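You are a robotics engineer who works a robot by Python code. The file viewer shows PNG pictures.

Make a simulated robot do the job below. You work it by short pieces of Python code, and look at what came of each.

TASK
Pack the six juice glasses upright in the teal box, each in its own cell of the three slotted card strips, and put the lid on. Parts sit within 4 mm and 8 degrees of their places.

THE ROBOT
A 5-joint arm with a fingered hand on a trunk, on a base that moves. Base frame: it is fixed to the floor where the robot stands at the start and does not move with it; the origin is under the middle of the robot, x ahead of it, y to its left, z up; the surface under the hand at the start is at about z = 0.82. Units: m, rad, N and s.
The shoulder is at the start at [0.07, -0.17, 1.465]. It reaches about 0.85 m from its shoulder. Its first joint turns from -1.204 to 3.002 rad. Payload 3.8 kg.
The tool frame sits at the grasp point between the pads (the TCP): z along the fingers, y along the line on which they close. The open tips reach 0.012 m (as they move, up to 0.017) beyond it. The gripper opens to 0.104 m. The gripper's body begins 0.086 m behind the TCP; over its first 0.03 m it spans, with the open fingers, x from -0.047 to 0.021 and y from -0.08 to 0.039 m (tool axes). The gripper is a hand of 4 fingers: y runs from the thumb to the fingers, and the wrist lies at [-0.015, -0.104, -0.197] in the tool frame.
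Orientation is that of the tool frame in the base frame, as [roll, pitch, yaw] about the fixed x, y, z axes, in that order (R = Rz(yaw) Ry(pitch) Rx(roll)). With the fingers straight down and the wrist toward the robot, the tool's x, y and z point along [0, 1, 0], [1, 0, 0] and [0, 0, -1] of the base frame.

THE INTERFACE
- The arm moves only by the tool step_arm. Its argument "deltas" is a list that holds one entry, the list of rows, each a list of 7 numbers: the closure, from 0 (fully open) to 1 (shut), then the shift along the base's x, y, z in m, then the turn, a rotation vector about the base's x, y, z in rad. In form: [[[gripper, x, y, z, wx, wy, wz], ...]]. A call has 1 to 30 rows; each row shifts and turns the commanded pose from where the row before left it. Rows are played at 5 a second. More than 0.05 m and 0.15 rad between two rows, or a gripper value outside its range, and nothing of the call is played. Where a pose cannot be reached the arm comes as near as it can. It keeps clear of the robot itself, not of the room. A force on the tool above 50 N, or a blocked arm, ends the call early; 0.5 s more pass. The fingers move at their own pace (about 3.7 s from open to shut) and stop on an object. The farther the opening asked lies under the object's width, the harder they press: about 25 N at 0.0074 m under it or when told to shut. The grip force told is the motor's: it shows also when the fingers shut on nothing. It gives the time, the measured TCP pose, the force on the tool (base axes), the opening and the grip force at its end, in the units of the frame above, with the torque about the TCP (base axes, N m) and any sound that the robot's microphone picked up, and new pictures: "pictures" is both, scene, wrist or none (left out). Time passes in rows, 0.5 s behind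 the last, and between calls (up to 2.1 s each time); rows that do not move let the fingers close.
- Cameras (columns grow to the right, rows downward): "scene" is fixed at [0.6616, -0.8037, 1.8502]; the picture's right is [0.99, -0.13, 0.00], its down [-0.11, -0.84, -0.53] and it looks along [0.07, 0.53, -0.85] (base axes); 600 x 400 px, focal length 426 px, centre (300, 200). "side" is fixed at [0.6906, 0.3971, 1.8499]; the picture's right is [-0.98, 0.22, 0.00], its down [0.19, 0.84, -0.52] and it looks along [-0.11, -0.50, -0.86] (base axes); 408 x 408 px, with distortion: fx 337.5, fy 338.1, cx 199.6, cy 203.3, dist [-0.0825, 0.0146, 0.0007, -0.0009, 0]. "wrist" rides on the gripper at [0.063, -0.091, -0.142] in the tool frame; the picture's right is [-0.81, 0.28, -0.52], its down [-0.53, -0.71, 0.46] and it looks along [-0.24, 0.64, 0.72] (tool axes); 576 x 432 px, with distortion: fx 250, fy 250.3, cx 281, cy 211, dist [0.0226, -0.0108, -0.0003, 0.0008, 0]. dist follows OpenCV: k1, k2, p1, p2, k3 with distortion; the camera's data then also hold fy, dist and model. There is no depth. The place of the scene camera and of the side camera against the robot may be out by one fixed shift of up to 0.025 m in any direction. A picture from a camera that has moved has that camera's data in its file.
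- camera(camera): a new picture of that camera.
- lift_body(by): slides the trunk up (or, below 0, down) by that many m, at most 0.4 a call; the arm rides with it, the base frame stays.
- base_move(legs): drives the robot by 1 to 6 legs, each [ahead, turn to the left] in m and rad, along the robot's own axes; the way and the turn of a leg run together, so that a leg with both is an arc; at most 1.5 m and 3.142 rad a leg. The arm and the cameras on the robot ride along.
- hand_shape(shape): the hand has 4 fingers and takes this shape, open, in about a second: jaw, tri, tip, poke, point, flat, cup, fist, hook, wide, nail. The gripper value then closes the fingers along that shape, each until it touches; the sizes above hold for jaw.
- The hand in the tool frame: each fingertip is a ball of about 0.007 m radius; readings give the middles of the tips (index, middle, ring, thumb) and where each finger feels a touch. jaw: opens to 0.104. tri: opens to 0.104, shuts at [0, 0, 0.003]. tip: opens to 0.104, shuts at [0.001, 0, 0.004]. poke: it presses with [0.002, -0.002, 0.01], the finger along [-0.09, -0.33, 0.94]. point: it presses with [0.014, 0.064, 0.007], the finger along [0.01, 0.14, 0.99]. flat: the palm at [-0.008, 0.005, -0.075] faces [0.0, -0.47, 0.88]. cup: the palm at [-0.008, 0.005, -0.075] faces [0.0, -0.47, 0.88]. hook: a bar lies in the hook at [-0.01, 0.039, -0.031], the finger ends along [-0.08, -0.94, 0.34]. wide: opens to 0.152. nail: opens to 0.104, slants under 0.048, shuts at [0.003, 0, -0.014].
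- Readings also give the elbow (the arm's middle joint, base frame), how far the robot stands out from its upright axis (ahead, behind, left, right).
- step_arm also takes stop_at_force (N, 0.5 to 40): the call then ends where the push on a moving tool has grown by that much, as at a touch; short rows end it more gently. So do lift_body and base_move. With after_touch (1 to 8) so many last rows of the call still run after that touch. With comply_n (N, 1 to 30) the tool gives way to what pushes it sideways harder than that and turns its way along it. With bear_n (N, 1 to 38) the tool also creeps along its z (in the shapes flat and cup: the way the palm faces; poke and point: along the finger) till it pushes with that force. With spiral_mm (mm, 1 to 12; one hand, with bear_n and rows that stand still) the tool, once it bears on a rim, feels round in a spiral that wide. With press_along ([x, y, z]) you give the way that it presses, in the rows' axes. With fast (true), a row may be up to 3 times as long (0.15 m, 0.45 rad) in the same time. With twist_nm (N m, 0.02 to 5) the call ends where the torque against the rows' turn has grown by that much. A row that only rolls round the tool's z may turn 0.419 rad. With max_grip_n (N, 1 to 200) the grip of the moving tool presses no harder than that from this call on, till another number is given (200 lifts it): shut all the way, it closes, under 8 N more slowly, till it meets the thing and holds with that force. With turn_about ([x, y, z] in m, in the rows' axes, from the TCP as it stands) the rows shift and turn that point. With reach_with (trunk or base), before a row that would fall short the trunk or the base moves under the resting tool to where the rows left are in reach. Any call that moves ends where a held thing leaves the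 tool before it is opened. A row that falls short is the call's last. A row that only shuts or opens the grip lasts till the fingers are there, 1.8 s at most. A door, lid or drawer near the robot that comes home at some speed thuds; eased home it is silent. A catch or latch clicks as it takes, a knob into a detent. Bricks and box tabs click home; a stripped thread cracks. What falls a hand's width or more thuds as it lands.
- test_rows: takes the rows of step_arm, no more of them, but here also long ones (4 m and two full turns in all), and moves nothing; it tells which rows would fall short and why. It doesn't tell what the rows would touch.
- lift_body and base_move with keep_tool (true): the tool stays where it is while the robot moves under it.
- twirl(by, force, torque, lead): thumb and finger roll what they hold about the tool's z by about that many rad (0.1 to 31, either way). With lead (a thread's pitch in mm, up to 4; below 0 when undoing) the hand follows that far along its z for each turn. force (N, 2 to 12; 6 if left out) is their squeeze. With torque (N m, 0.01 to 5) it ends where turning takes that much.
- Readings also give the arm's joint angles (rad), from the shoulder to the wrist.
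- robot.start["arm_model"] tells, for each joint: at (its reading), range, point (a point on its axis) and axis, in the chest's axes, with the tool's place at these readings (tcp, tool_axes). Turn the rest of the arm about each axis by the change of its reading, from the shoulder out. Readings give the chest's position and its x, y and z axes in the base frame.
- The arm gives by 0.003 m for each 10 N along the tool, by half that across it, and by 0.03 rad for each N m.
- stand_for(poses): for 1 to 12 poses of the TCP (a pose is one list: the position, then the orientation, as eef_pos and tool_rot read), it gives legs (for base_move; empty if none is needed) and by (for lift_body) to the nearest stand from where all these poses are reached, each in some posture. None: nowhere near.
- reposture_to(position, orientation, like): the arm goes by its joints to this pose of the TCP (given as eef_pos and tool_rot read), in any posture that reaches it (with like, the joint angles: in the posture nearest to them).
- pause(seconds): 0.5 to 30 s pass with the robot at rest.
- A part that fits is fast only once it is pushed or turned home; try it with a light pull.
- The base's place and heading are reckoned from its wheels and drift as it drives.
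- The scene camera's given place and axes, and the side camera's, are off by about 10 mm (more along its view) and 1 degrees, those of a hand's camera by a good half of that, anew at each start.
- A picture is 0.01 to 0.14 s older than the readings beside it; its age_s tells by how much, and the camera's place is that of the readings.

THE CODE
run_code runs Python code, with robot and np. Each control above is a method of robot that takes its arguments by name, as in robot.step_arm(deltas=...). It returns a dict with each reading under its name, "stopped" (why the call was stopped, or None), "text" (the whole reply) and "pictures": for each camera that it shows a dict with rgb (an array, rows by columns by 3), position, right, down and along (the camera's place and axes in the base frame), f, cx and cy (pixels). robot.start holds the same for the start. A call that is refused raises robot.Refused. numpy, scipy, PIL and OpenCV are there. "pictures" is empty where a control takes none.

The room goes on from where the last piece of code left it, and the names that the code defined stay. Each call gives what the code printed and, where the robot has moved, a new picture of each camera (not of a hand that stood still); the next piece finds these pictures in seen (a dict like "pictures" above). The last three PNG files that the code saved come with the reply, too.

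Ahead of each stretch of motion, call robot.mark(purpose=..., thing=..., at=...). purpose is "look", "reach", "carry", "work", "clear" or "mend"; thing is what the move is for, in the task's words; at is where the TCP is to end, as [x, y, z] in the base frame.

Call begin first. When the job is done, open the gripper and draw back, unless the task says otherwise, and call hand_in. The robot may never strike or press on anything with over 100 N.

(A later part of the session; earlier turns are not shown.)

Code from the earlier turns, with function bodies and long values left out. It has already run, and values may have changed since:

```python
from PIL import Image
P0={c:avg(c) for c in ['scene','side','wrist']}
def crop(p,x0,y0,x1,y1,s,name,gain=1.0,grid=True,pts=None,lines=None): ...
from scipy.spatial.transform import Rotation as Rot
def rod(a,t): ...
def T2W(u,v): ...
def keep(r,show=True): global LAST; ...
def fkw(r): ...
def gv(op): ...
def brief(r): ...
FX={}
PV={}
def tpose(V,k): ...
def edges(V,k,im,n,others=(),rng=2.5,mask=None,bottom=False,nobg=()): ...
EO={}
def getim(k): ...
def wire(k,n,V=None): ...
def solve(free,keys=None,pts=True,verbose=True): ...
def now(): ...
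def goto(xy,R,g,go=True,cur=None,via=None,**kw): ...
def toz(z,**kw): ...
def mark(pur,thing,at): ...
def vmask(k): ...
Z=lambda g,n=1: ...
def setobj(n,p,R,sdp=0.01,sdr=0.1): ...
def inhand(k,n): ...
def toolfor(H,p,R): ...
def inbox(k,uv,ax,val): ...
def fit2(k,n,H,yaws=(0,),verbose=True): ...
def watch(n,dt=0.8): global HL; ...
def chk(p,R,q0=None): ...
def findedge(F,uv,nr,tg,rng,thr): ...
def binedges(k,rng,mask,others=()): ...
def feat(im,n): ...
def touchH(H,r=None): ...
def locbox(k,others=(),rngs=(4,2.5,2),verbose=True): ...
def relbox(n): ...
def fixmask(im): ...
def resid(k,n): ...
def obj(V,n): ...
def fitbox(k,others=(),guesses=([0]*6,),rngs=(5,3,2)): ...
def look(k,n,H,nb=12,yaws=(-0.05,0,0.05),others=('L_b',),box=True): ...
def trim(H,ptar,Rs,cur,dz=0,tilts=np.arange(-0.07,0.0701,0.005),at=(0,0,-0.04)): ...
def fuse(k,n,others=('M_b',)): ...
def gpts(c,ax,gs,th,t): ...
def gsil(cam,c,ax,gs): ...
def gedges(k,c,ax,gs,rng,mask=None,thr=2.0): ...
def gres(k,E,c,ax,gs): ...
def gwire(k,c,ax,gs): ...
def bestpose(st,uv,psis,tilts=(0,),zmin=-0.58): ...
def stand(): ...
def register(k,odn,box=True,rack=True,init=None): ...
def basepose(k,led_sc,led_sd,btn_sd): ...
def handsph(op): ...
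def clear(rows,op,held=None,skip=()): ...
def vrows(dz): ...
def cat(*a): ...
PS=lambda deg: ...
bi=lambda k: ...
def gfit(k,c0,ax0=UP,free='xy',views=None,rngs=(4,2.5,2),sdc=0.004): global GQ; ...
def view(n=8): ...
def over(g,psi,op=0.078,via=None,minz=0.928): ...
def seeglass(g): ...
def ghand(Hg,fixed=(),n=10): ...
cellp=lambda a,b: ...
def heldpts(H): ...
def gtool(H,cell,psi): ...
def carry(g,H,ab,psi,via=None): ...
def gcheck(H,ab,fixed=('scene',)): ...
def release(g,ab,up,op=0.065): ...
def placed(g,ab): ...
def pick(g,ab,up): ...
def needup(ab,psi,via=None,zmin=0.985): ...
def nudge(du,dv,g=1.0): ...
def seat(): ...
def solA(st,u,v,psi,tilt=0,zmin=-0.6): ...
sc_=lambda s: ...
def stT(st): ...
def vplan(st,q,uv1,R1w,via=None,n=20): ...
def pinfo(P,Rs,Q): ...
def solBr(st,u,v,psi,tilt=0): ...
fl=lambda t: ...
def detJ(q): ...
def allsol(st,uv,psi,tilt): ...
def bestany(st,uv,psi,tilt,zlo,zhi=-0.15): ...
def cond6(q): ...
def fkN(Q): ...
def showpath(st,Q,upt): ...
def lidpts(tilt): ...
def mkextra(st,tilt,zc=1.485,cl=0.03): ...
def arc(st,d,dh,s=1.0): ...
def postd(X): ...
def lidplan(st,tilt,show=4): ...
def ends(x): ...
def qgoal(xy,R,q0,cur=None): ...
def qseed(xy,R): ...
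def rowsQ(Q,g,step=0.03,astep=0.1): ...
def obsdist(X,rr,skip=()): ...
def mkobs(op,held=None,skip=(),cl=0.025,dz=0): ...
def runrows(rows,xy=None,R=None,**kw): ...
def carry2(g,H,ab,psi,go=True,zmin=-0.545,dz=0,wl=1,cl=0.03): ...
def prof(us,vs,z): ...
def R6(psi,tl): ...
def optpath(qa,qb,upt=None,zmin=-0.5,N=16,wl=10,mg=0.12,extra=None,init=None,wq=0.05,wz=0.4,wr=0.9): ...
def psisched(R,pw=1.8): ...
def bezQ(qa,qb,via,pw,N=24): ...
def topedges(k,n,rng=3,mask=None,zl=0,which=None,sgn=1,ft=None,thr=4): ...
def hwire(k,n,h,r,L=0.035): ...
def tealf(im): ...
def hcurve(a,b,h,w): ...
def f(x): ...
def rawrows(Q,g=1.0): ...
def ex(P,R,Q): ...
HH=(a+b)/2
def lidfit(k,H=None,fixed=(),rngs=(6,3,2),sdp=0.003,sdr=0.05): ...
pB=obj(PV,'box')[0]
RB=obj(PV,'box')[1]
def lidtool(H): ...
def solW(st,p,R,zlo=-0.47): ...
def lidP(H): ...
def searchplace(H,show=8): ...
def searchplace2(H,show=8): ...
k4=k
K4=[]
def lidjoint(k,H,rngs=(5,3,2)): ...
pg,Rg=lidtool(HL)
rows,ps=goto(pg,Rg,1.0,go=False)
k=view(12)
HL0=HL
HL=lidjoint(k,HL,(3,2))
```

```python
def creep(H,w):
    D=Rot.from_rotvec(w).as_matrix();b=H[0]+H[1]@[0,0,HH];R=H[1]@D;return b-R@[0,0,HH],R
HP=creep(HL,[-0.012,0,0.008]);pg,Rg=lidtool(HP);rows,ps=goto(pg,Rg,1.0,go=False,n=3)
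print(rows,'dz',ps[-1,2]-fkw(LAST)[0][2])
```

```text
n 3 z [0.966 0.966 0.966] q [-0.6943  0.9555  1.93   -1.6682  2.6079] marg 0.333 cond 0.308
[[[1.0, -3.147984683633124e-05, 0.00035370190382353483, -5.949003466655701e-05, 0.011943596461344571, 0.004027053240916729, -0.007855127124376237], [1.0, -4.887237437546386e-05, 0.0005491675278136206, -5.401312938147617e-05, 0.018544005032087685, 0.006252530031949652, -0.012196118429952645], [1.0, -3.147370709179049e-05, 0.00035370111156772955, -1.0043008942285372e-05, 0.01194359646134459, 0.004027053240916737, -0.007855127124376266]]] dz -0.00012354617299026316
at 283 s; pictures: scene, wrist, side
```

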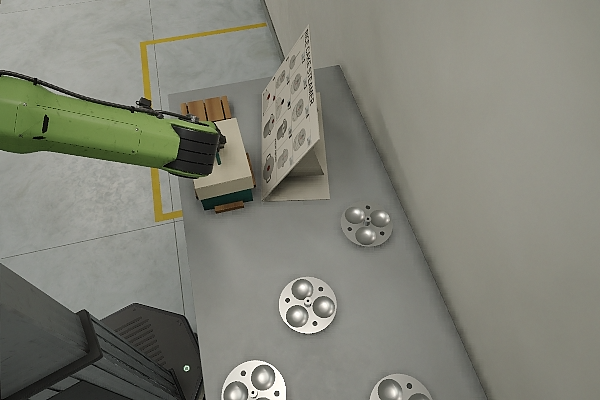

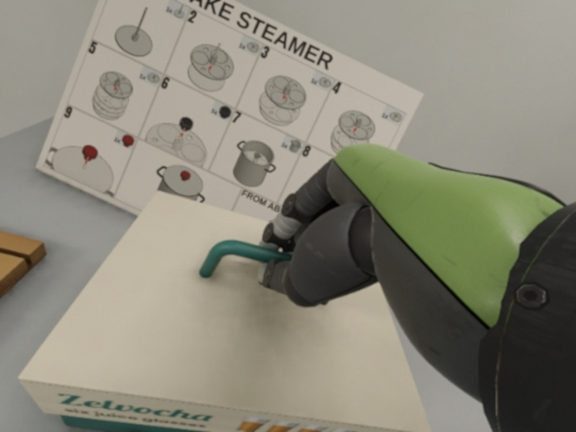

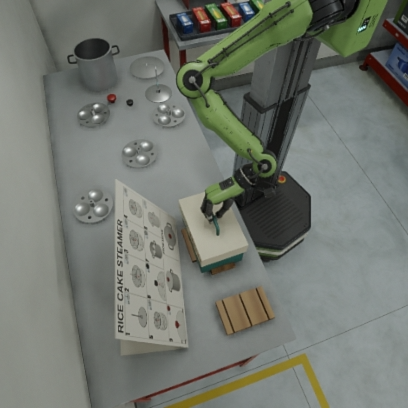

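```python
goto(pg,Rg,1.0,n=2)
k=view(10);HL=lidfit(k,HP,rngs=(5,3));HL=lidjoint(k,HL,(2,))
o=obj(PV,'lid_'+k);bo=(o[0]-0.05*o[1][:,2]-pB)@RB;ro=Rot.from_matrix(RB.T@o[1]).as_rotvec()
if np.abs(bo[:2]).max()<0.0018 and abs(ro[2])<0.013 and np.abs(ro[:2]).max()<0.025:
    brief(robot.lift_body(by=float(0.9125-o[0][2]),stop_at_force=3))
    k=view(12);HL=lidfit(k,HL,rngs=(9,5,3));HL=lidjoint(k,HL,(3,2))
```

```text
n 2 z [0.966 0.966] q [-0.6943  0.9555  1.93   -1.6682  2.6079] marg 0.335 cond 0.308
{'stopped': None, 'clock': 283.9, 'eef_pos': [0.5582, -0.0656, 0.9649], 'tool_rot': [2.886, -0.286, 1.575], 'force': [0.4, 0.1, -0.7], 'wrist_torque': [0.02, 0.02, 0.01], 'opening': 0.0, 'finger_force': 9.7, 'fingertips': [[0.0091, 0.0046, 0.0042], [-0.009, 0.0026, 0.0036], [-0.0245, -0.0041, -0.0662], [-0.0004, -0.0062, 0.0033]], 'touch': [[0.0093, 0.0039, -0.0027], [-0.0075, 0.0034, -0.0022], None, [0.0005, -0.0032, -0.0045]], 'joint angles': [-0.691, 0.953, 0.0, 1.927, 0.0, -1.667, 2.604], "joints allow a turn about the tool's z of": [0.0, 0.0], 'trunk travel left (down, up)': [-0.886, 0.054], 'chest position': [0.1369, -0.4745, 1.4335]}
err [0.5562 1.0787] [-0.0021  0.0013 -0.0003] z 0.9651740271105539
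w75/lid_a n109 0.01/0.13; cost 7.925957507425577
bar in tool [-0.0221  2.2608 -5.9188] lid yaw,tilts [ 0.1072  0.0027 -0.0014]
w72/lid_w72 n100 -0.02/0.11; w72/rack n28 0.00/0.05; scene:w72/lid_w72 n40 0.15/0.16; side:w72/lid_w72 n52 -0.01/0.15; w73/lid_w73 n89 0.02/0.11; w73/rack n13 0.02/0.06; scene:w73/lid_w73 n54 0.15/0.17; side:w73/lid_w73 n52 -0.02/0.16; w74/lid_w74 n107 0.01/0.11; w74/rack n13 0.00/0.06; scene:w74/lid_w74 n52 0.14/0.22; side:w74/lid_w74 n61 0.13/0.15; w75/lid_w75 n108 0.03/0.14; w75/rack n13 -0.10/0.13; scene:w75/lid_w75 n54 0.12/0.22; side:w75/lid_w75 n60 0.13/0.16; cost 76.60804652829812
odo4 [ 0.0062 -0.0085 -0.0207] [0.0003 0.0003 0.0009] e [-0.419  -0.3829  0.5966 -0.3532  0.005  -0.088 ] sd [0.1983 0.2121 0.2633 1.3021 2.5264 2.3844]
lid top [ 0.0164  0.5819 58.2482] bottom [-0.0116  0.9116  8.2493] rot [ 0.0066  0.0006 -0.0056]
{'stopped': None, 'clock': 286.3, 'eef_pos': [0.5577, -0.0659, 0.9382], 'tool_rot': [2.892, -0.284, 1.571], 'force': [0.5, -0.4, 0.2], 'wrist_torque': [0.02, -0.02, -0.01], 'opening': 0.0, 'finger_force': 10.0, 'fingertips': [[0.0099, 0.0048, 0.003], [-0.0092, 0.0022, 0.0025], [-0.0245, -0.0041, -0.0662], [0.0013, -0.0052, 0.0018]], 'touch': [[0.0077, 0.0028, -0.0046], None, None, [0.0009, -0.0017, -0.0025]], 'joint angles': [-0.686, 0.948, 0.0, 1.92, 0.0, -1.66, 2.597], 'trunk travel left (down, up)': [-0.858, 0.082], 'chest position': [0.1376, -0.4742, 1.409]}
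w76/lid_a n122 -0.00/0.13; cost 14.041695161009422
bar in tool [ 0.204   2.555  -7.9626] lid yaw,tilts [ 0.1163 -0.001   0.0022]
w72/lid_w72 n100 -0.03/0.10; w72/rack n28 0.00/0.05; scene:w72/lid_w72 n40 0.15/0.16; side:w72/lid_w72 n52 0.00/0.15; w73/lid_w73 n89 0.02/0.10; w73/rack n13 0.02/0.06; scene:w73/lid_w73 n54 0.16/0.18; side:w73/lid_w73 n52 -0.02/0.16; w74/lid_w74 n107 0.01/0.11; w74/rack n13 0.00/0.06; scene:w74/lid_w74 n52 0.14/0.22; side:w74/lid_w74 n61 0.13/0.15; w75/lid_w75 n108 0.03/0.13; w75/rack n13 -0.10/0.13; scene:w75/lid_w75 n54 0.12/0.23; side:w75/lid_w75 n60 0.13/0.16; w76/lid_w76 n117 0.03/0.14; w76/rack n9 -0.04/0.09; scene:w76/lid_w76 n54 0.13/0.20; side:w76/lid_w76 n60 0.09/0.13; cost 95.18412942151127
odo4 [ 0.0062 -0.0086 -0.0209] [0.0002 0.0003 0.0008] e [-0.1718 -0.2867  0.2763 -0.1343 -0.0711 -0.0917] sd [0.2008 0.2085 0.2646 1.3349 2.599  2.2996]
lid top [-0.0611  0.5244 33.2904] bottom [ -0.2303   0.6096 -16.7093] rot [0.0017 0.0034 0.0035]
at 286 s; pictures: scene, wrist, side, a.png, b.png, c.png
```

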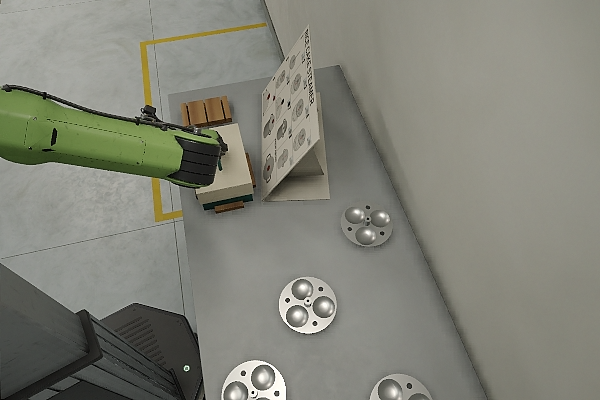

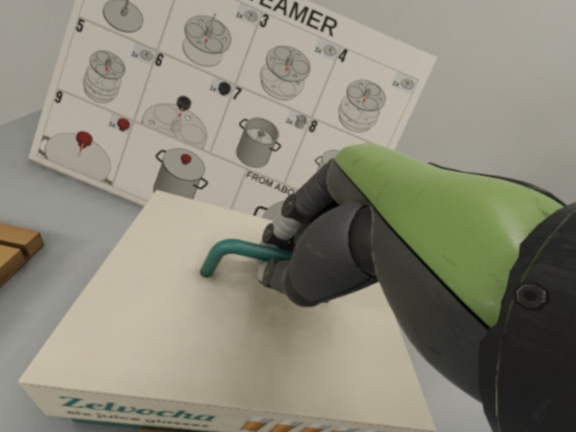

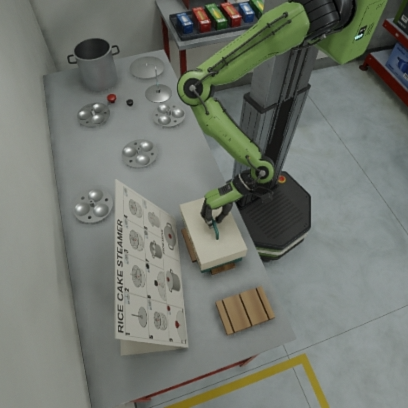

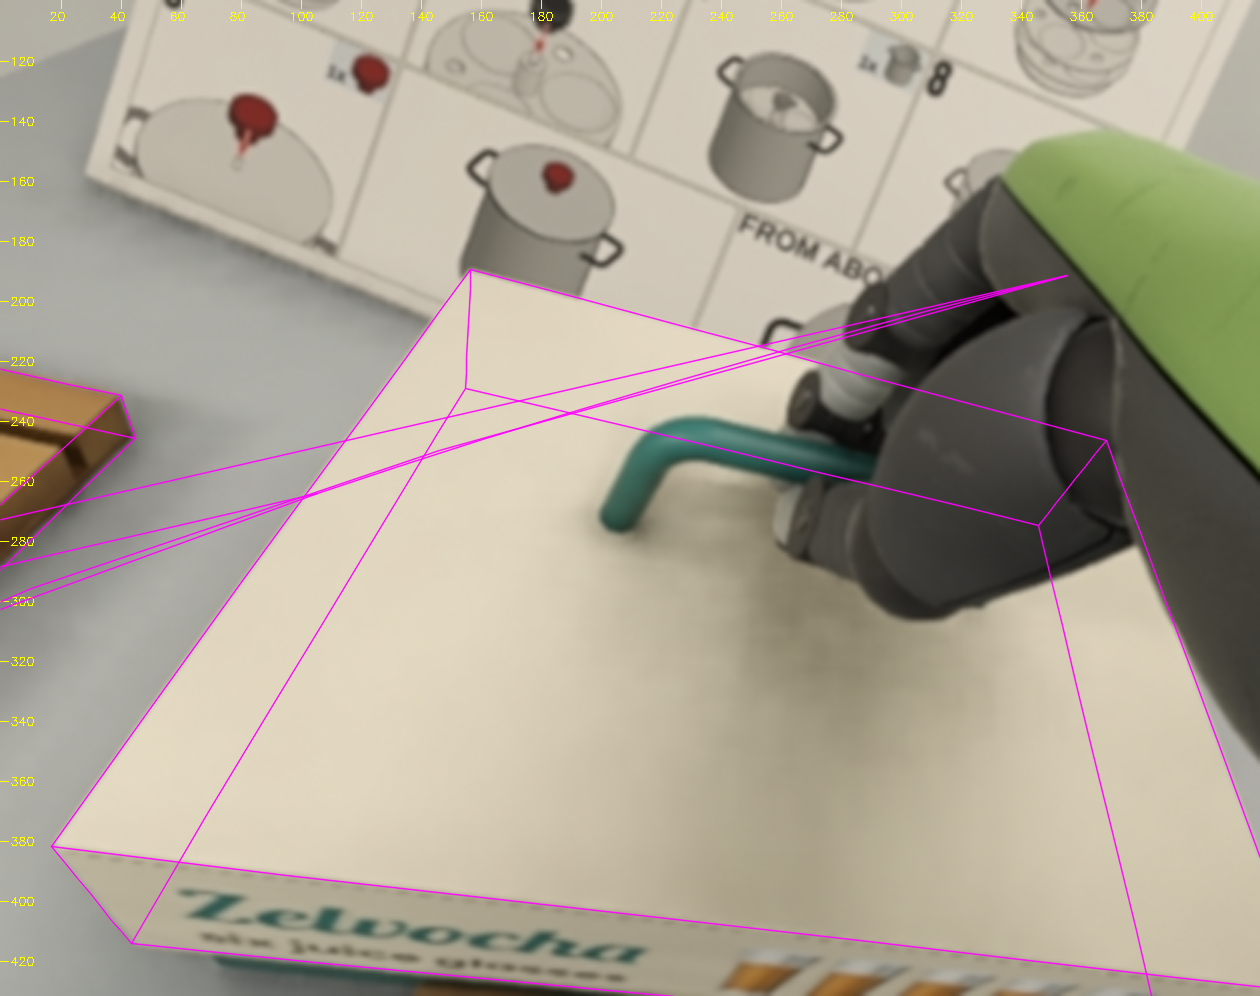

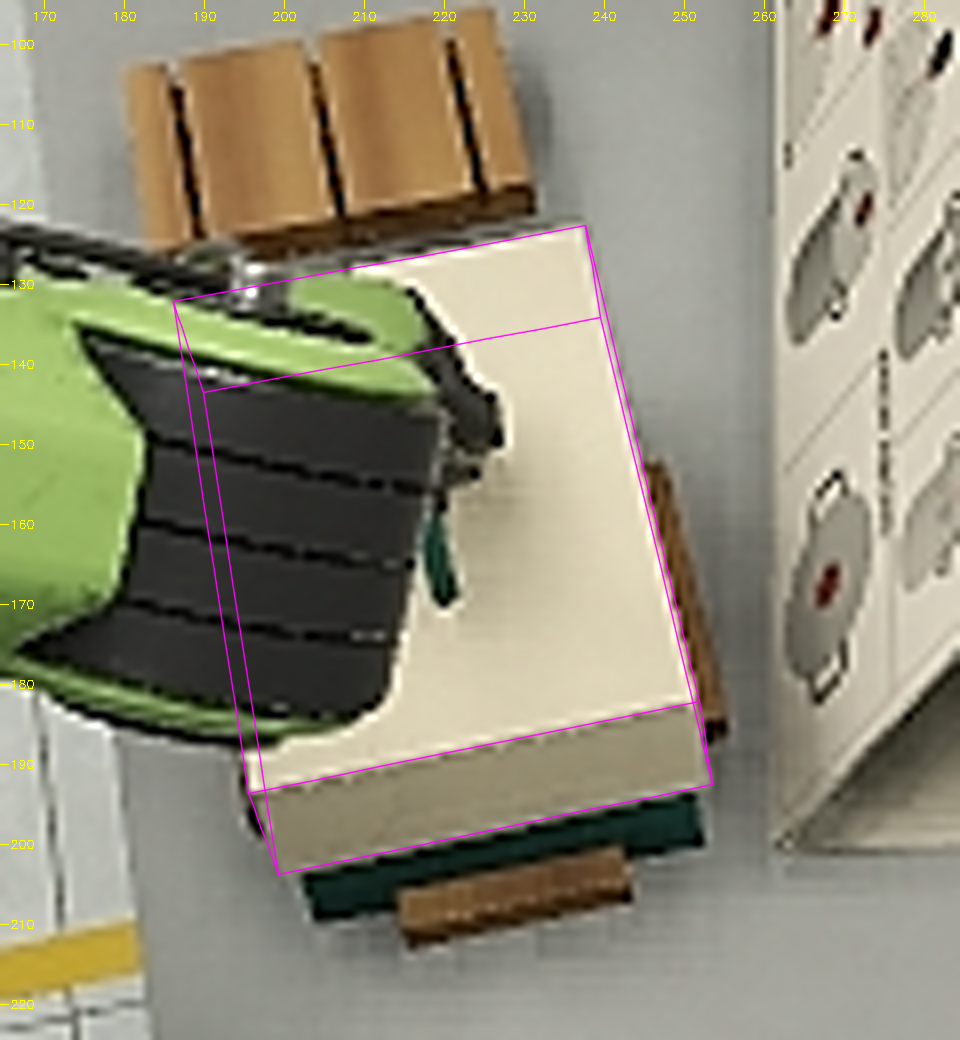

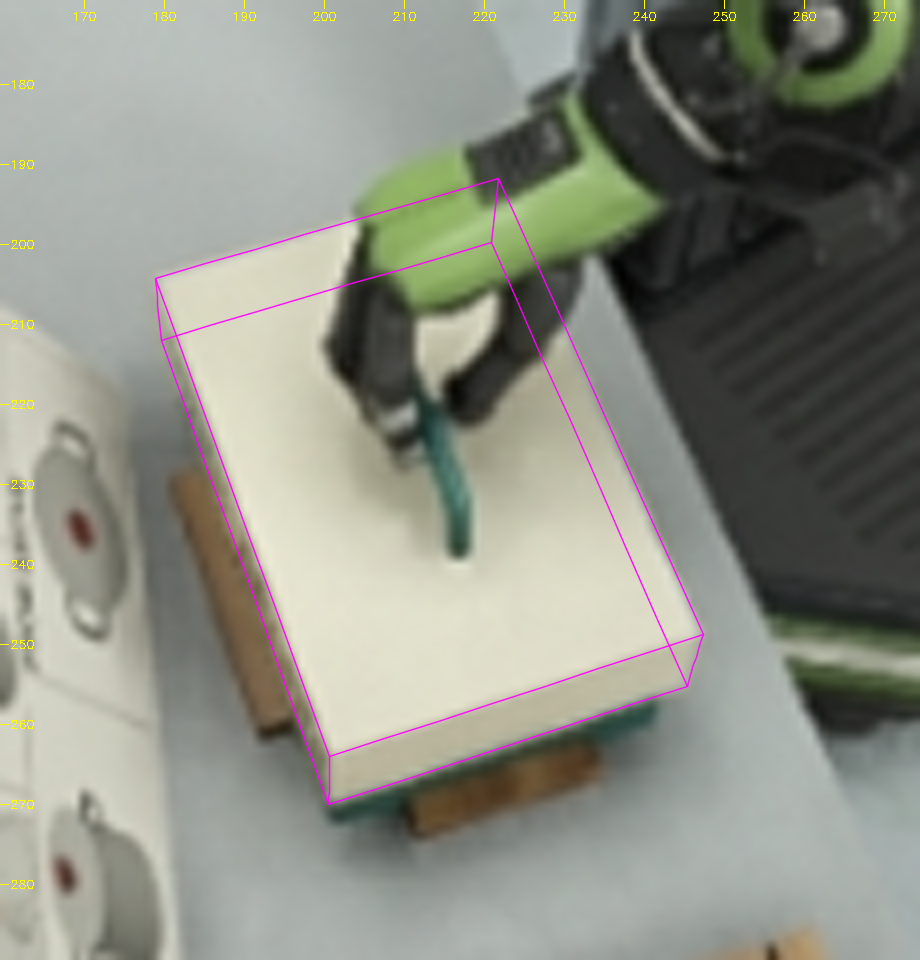

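```python
p,R=now();mark('work','lid',p-[0,0,0.011])
brief(robot.lift_body(by=-0.018,stop_at_force=8))
k=view(12);o=obj(PV,'lid_w76');p,R=tpose(PV,k);HL=lidfit(k,(R.T@(o[0]-p),R.T@o[1]),rngs=(9,5,3))
import io,contextlib
def quiet(f,*a):
    s=io.StringIO()
    with contextlib.redirect_stdout(s): r=f(*a)
    print(s.getvalue().strip().split('\n')[-1]);return r
HL=quiet(lidjoint,k,HL,(3,2));print(LAST['text'])
```

```text
{'stopped': 'the force on the tool changed by as much as was asked; the commanded pose is now the measured one', 'clock': 287.8, 'eef_pos': [0.5554, -0.0668, 0.9297], 'tool_rot': [2.885, -0.287, 1.576], 'force': [1.4, 1.4, 5.2], 'wrist_torque': [-0.05, -0.02, 0.02], 'opening': 0.0, 'finger_force': 10.0, 'fingertips': [[0.0099, 0.0048, 0.003], [-0.0092, 0.0022, 0.0025], [-0.0245, -0.0041, -0.0662], [0.0008, -0.0028, 0.0019]], 'touch': [[0.0099, 0.0065, -0.0138], [-0.0101, -0.0001, 0.0064], None, None], 'joint angles': [-0.689, 0.953, 0.0, 1.932, 0.0, -1.674, 2.599], 'trunk travel left (down, up)': [-0.849, 0.091], 'chest position': [0.1374, -0.4758, 1.3968]}
w77/lid_a n102 -0.02/0.11; cost 4.10620696912067
bar in tool [  2.3136   4.6534 -15.5088] lid yaw,tilts [0.1097 0.0007 0.0011]
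lid top [-1.3793 -0.0079 33.1843] bottom [ -1.4553   0.0739 -16.8156] rot [ 0.0016  0.0015 -0.0039]
clock: 287.8
eef_pos: [0.5554, -0.0668, 0.9297]
tool_rot: [2.885, -0.287, 1.576]
force: [1.4, 1.4, 5.2]
wrist_torque: [-0.05, -0.02, 0.02]
opening: 0.0
finger_force: 10.0
shape: tri
fingertips: [[0.0099, 0.0048, 0.003], [-0.0092, 0.0022, 0.0025], [-0.0245, -0.0041, -0.0662], [0.0008, -0.0028, 0.0019]]
touch: [[0.0099, 0.0065, -0.0138], [-0.0101, -0.0001, 0.0064], -, -]
joint angles: [-0.689, 0.953, 0.0, 1.932, 0.0, -1.674, 2.599]
elbow: [0.5516, -0.3233, 1.2266]
trunk travel left (down, up): [-0.849, 0.091]
robot x, y, heading: [0.1366, -0.4761, 1.994]
stands out: [0.3, 0.272, 0.309, 0.579]
chest position: [0.1374, -0.4758, 1.3968]
chest axes: [[-0.41, 0.9121, 0.0002], [-0.9121, -0.41, -0.0001], [0.0, -0.0002, 1.0]]
stopped: the force on the tool changed by as much as was asked; the commanded pose is now the measured one
at 288 s; pictures: scene, wrist, side, a.png, b.png, c.png
```

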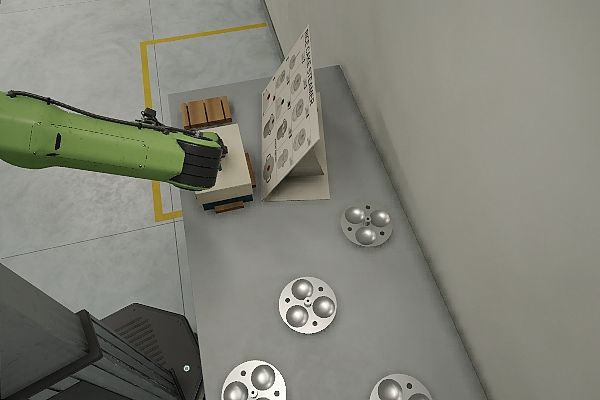

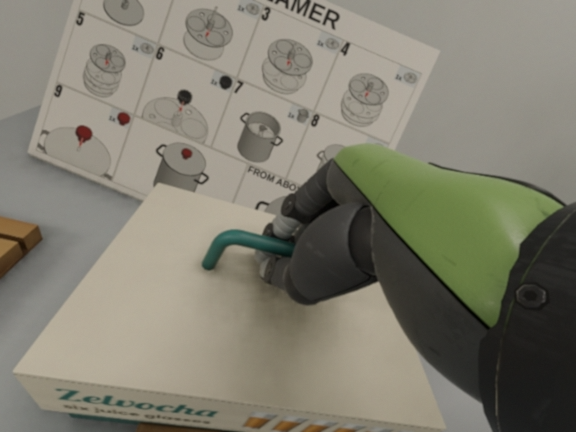

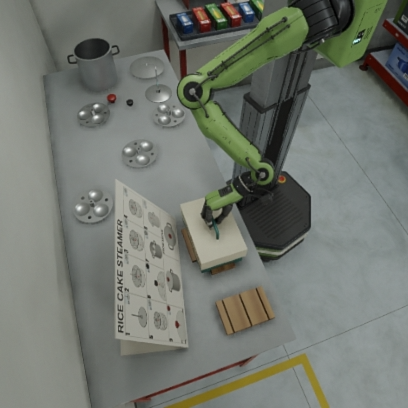

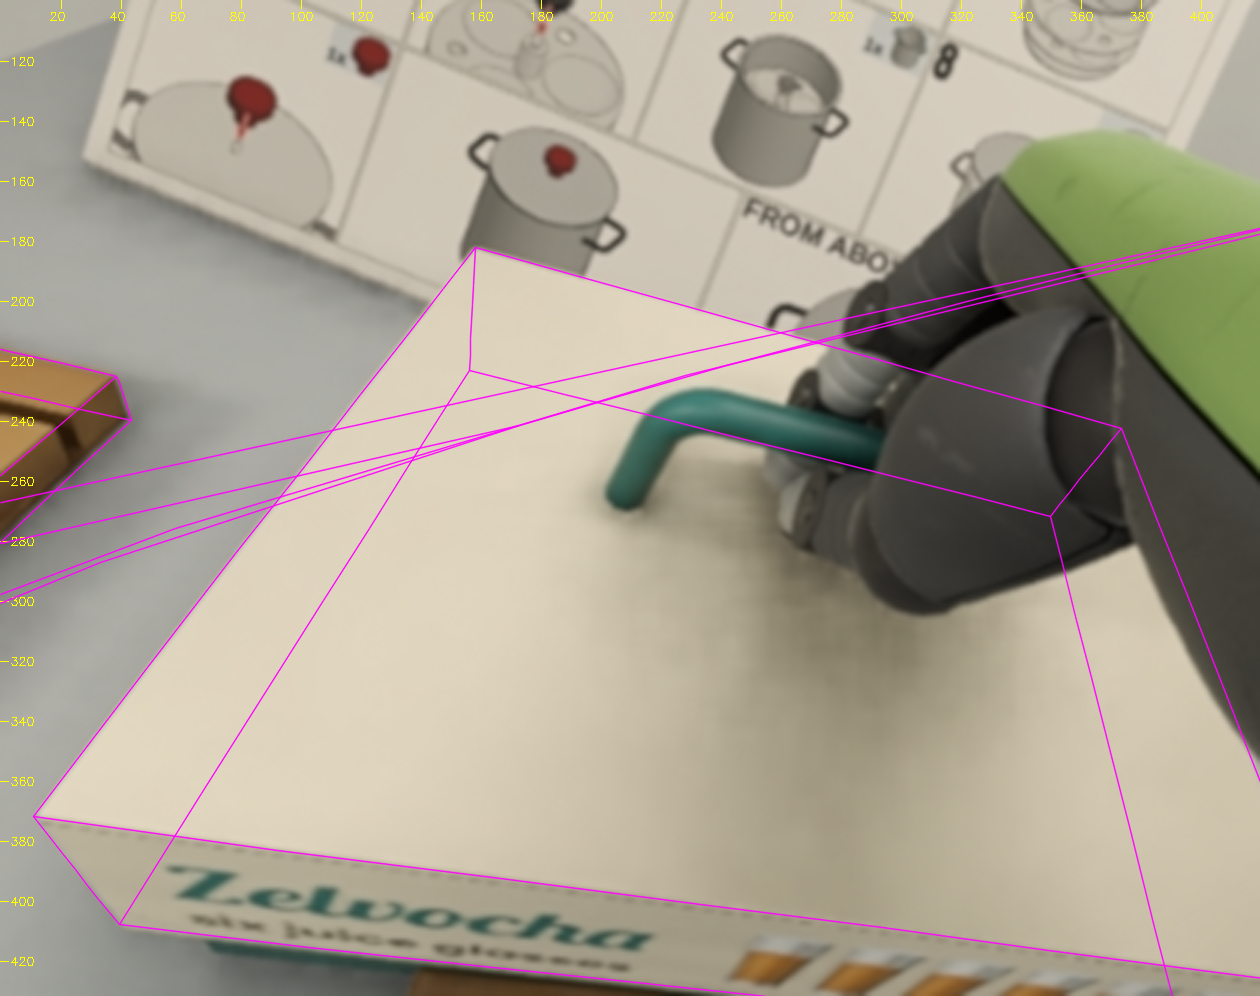

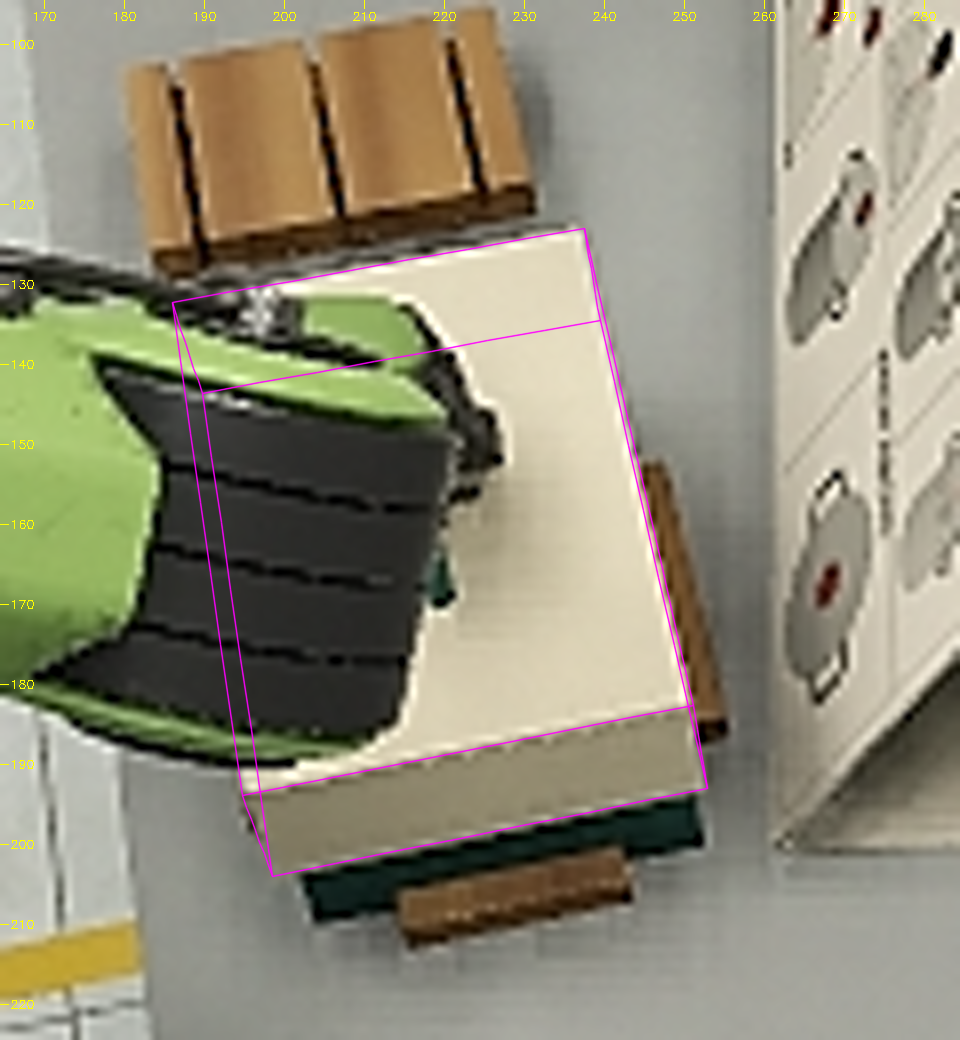

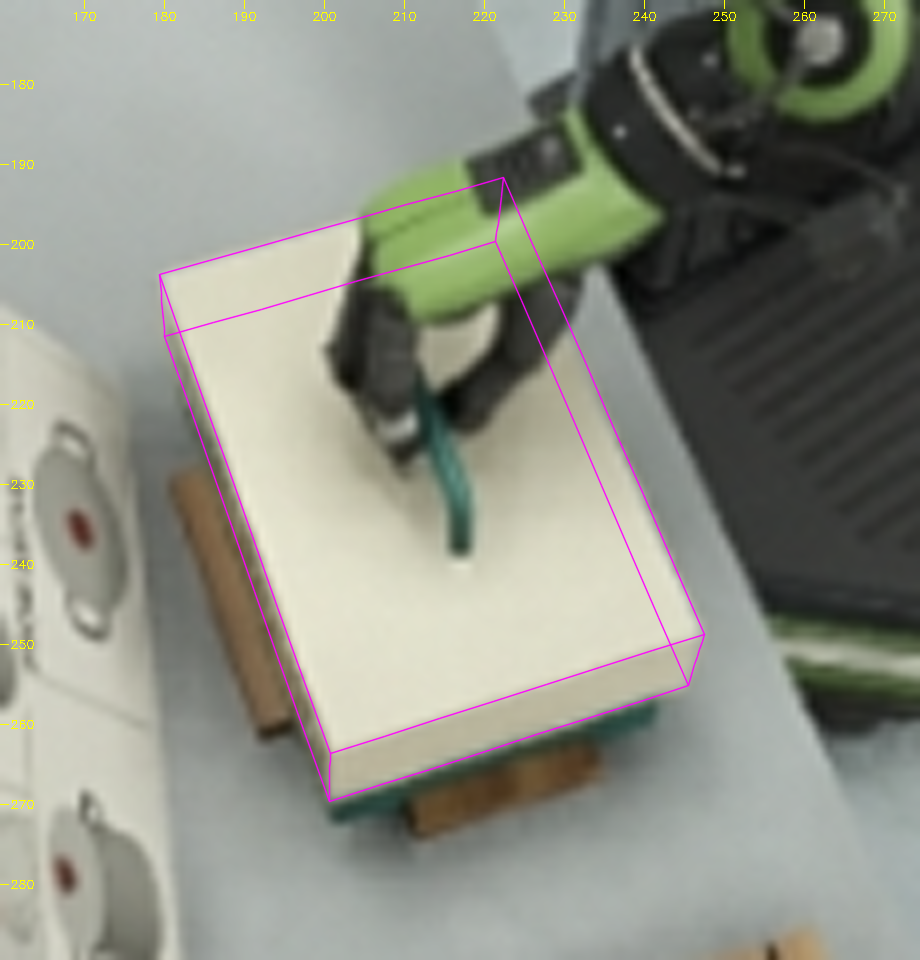

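```python
p,R=now();mark('clear','lid',p+[0,0,0.085])
brief(robot.lift_body(by=0.007))
brief(robot.step_arm(deltas=Z(gv(0.034))))
assert LAST['opening']>0.028 and all(t is None for t in LAST.get('touch',[]))
o=obj(PV,'lid_'+k);p,R=now();print('tips vs bar',((p+np.array(LAST['fingertips'])@R.T)-(o[0]+[0,0,HH]))@RB*1000)
brief(robot.lift_body(by=float(1.484-LAST['chest position'][2])))
PV['lid']=np.r_[o[0],PV['box'][3]]
for uv,psi,tl in(((0.45,-0.19),0,-0.1),((0.46,-0.2),5,-0.15),((0.44,-0.17),0,-0.05),((0.47,-0.17),5,-0.2)):
    try:
        rows,ps=goto(T2W(*uv),rod(RB[:,0],0.15)@PS(psi)@rod([1,0,0],tl),gv(0.06),go=False);clear(rows,0.06)
    except Exception as e: print(uv,e)
```

```text
{'stopped': None, 'clock': 288.7, 'eef_pos': [0.5563, -0.0671, 0.9339], 'tool_rot': [2.887, -0.286, 1.574], 'force': [0.8, 0.6, -0.3], 'wrist_torque': [0.04, -0.03, 0.02], 'opening': 0.0, 'finger_force': 4.9, 'fingertips': [[0.0082, 0.005, 0.0036], [-0.0092, 0.0022, 0.0025], [-0.0246, -0.0048, -0.0626], [0.0016, -0.0039, 0.0025]], 'joint angles': [-0.691, 0.953, 0.0, 1.929, 0.0, -1.669, 2.602], 'trunk travel left (down, up)': [-0.856, 0.084], 'chest position': [0.1368, -0.4757, 1.4028]}
{'stopped': None, 'clock': 290.0, 'eef_pos': [0.5562, -0.0672, 0.9343], 'tool_rot': [2.885, -0.287, 1.577], 'force': [0.8, -0.3, 0.7], 'mean force': [0.13, 0.04, -0.43], 'wrist_torque': [0.0, 0.01, 0.01], 'opening': 0.0326, 'finger_force': 0.1, 'fingertips': [[0.0091, 0.0244, 0.0039], [-0.0089, 0.0239, 0.0047], [-0.025, -0.0073, -0.0558], [-0.0001, -0.024, 0.0033]], 'joint angles': [-0.691, 0.953, 0.0, 1.93, 0.0, -1.669, 2.604], "joints allow a turn about the tool's z of": [0.0, 0.0], 'trunk travel left (down, up)': [-0.856, 0.084], 'chest position': [0.1367, -0.4759, 1.4028]}
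tips vs bar [[ 25.1781   6.4941  -7.2167]
 [ 22.7061 -10.3352 -13.1793]
 [-26.2449 -34.0064  30.825 ]
 [-22.1189   7.0784 -21.0086]]
{'stopped': None, 'clock': 291.5, 'eef_pos': [0.5558, -0.0659, 1.0169], 'tool_rot': [2.887, -0.285, 1.575], 'force': [0.0, 1.1, 0.2], 'wrist_torque': [0.01, 0.03, 0.0], 'opening': 0.0329, 'finger_force': 0.1, 'fingertips': [[0.0091, 0.0244, 0.0039], [-0.0089, 0.0239, 0.0047], [-0.025, -0.0073, -0.0558], [-0.0001, -0.0251, 0.0031]], 'joint angles': [-0.688, 0.951, 0.0, 1.927, 0.0, -1.669, 2.601], 'trunk travel left (down, up)': [-0.937, 0.003], 'chest position': [0.1372, -0.4751, 1.4849]}
n 5 z [1.016 1.017 1.02  1.025 1.029] q [-0.794   0.8752  2.251  -1.7758  2.4628] marg 0.231 cond 0.265
{'handle': 0.057}
n 5 z [1.02  1.027 1.039 1.051 1.06 ] q [-0.9309  1.0285  2.3496 -1.7997  2.5726] marg 0.164 cond 0.236
{'handle': 0.058}
n 6 z [1.015 1.013 1.01  1.009 1.009 1.009] q [-0.7023  0.8039  2.1739 -1.7226  2.3698] marg 0.285 cond 0.255
{'handle': 0.053}
n 4 z [1.024 1.038 1.053 1.064] q [-0.8128  1.0068  2.2898 -1.8427  2.474 ] marg 0.164 cond 0.283
{}
at 292 s; pictures: scene, wrist, side
```

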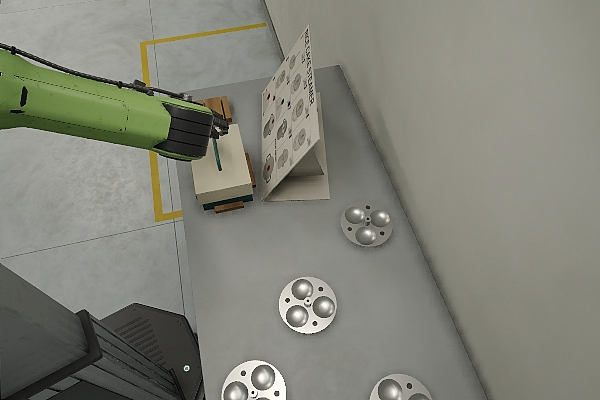

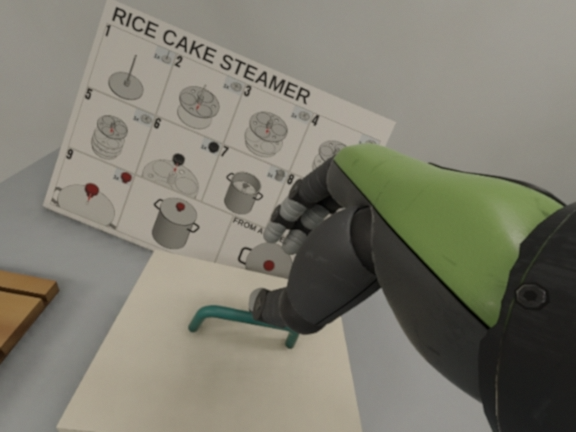

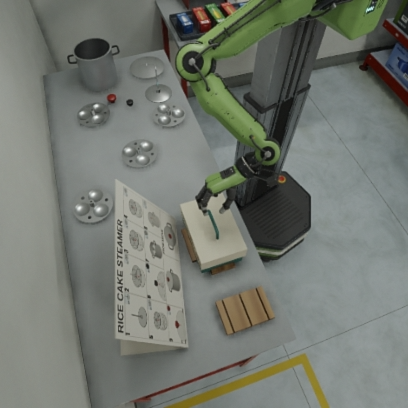

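```python
tg=T2W(0.465,-0.18);mark('clear','lid',np.r_[tg[:2],1.067])
goto(tg,rod(RB[:,0],0.15)@PS(5)@rod([1,0,0],-0.2),0.0,n=7)
k=view(12);p,R=tpose(PV,k);o=obj(PV,'lid_w77');HL=quiet(lidjoint,k,(R.T@(o[0]-p),R.T@o[1]),(4,3,2))
Image.fromarray(np.uint8(np.clip(np.vstack([np.hstack([P0['scene']['rgb'],P0['side']['rgb'][:400]]),np.hstack([FX[k]['scene'],FX[k]['side'][:400]])]),0,255))).save('d.png')
```

```text
n 7 z [1.02  1.026 1.035 1.045 1.056 1.065 1.071] q [-0.8468  1.021   2.3354 -1.8704  2.5062] marg 0.137 cond 0.273
{'stopped': None, 'clock': 293.3, 'eef_pos': [0.4786, -0.1167, 1.071], 'tool_rot': [2.928, -0.149, 1.8], 'force': [-0.5, 0.4, 0.4], 'wrist_torque': [-0.01, -0.04, -0.01], 'opening': 0.0961, 'finger_force': 0.1, 'fingertips': [[0.0086, 0.0578, 0.0028], [-0.0093, 0.0586, 0.0041], [-0.025, -0.0073, -0.0558], [-0.0004, -0.0599, 0.0016]], 'joint angles': [-0.845, 1.021, 0.0, 2.337, 0.0, -1.871, 2.501], "joints allow a turn about the tool's z of": [0.0, 0.0], 'trunk travel left (down, up)': [-0.937, 0.003], 'chest position': [0.1369, -0.4752, 1.4849]}
err [-0.4959  0.694 ] [-0.0008 -0.      0.003 ] z 1.0710766883343834
lid top [-0.8606 -0.1404 33.3113] bottom [ -1.1348   0.0557 -16.6875] rot [0.0039 0.0055 0.0019]
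at 302 s; pictures: scene, wrist, side, b.png, c.png, d.png
```

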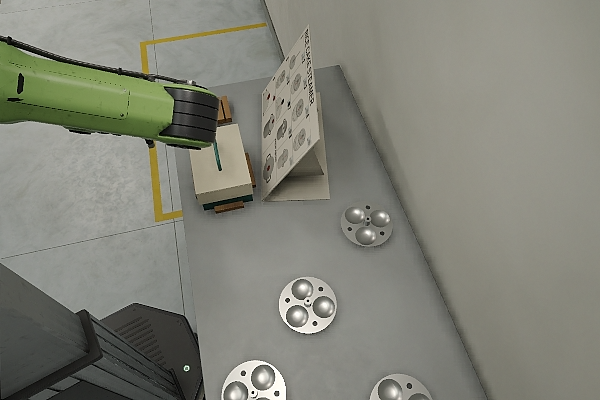

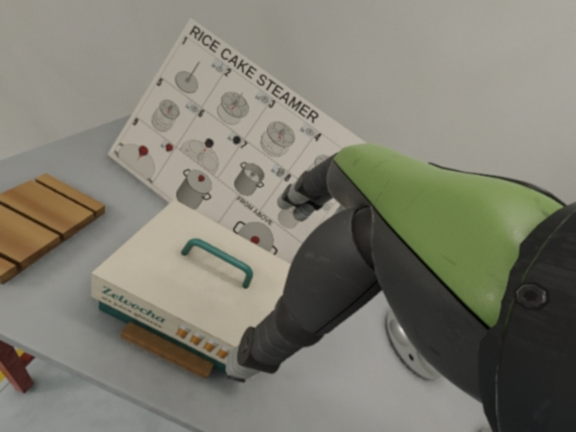

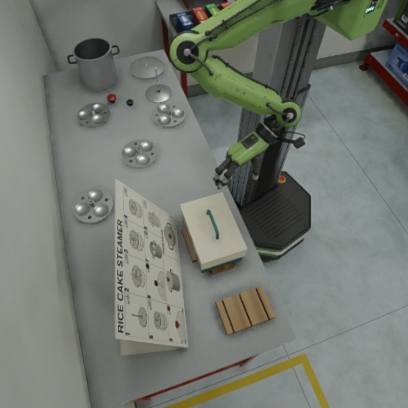

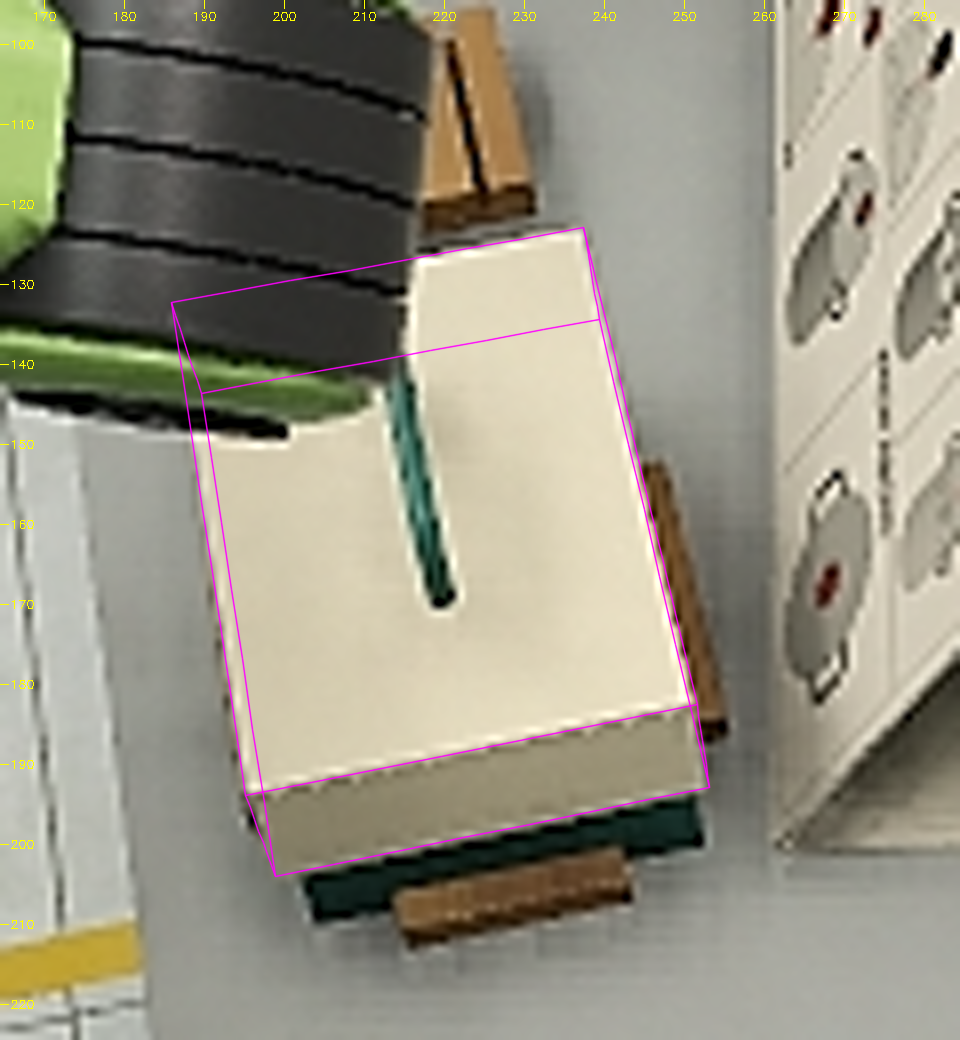

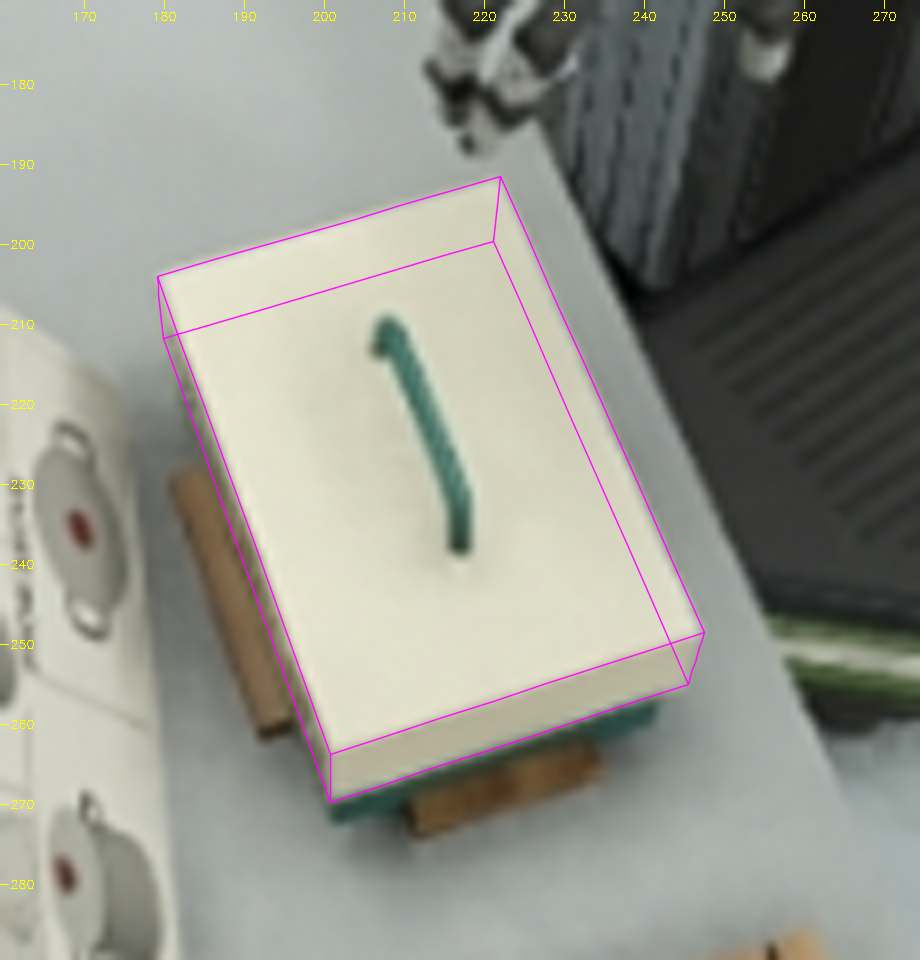

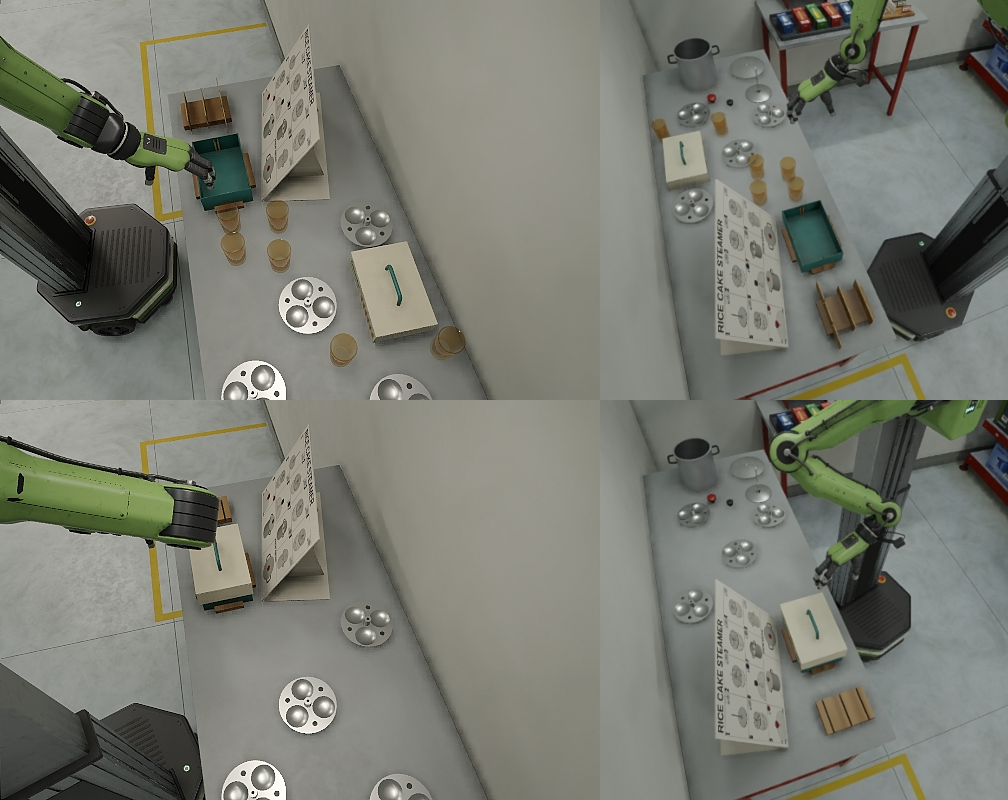

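Request:
hand_in()

```text
Handed in.
```

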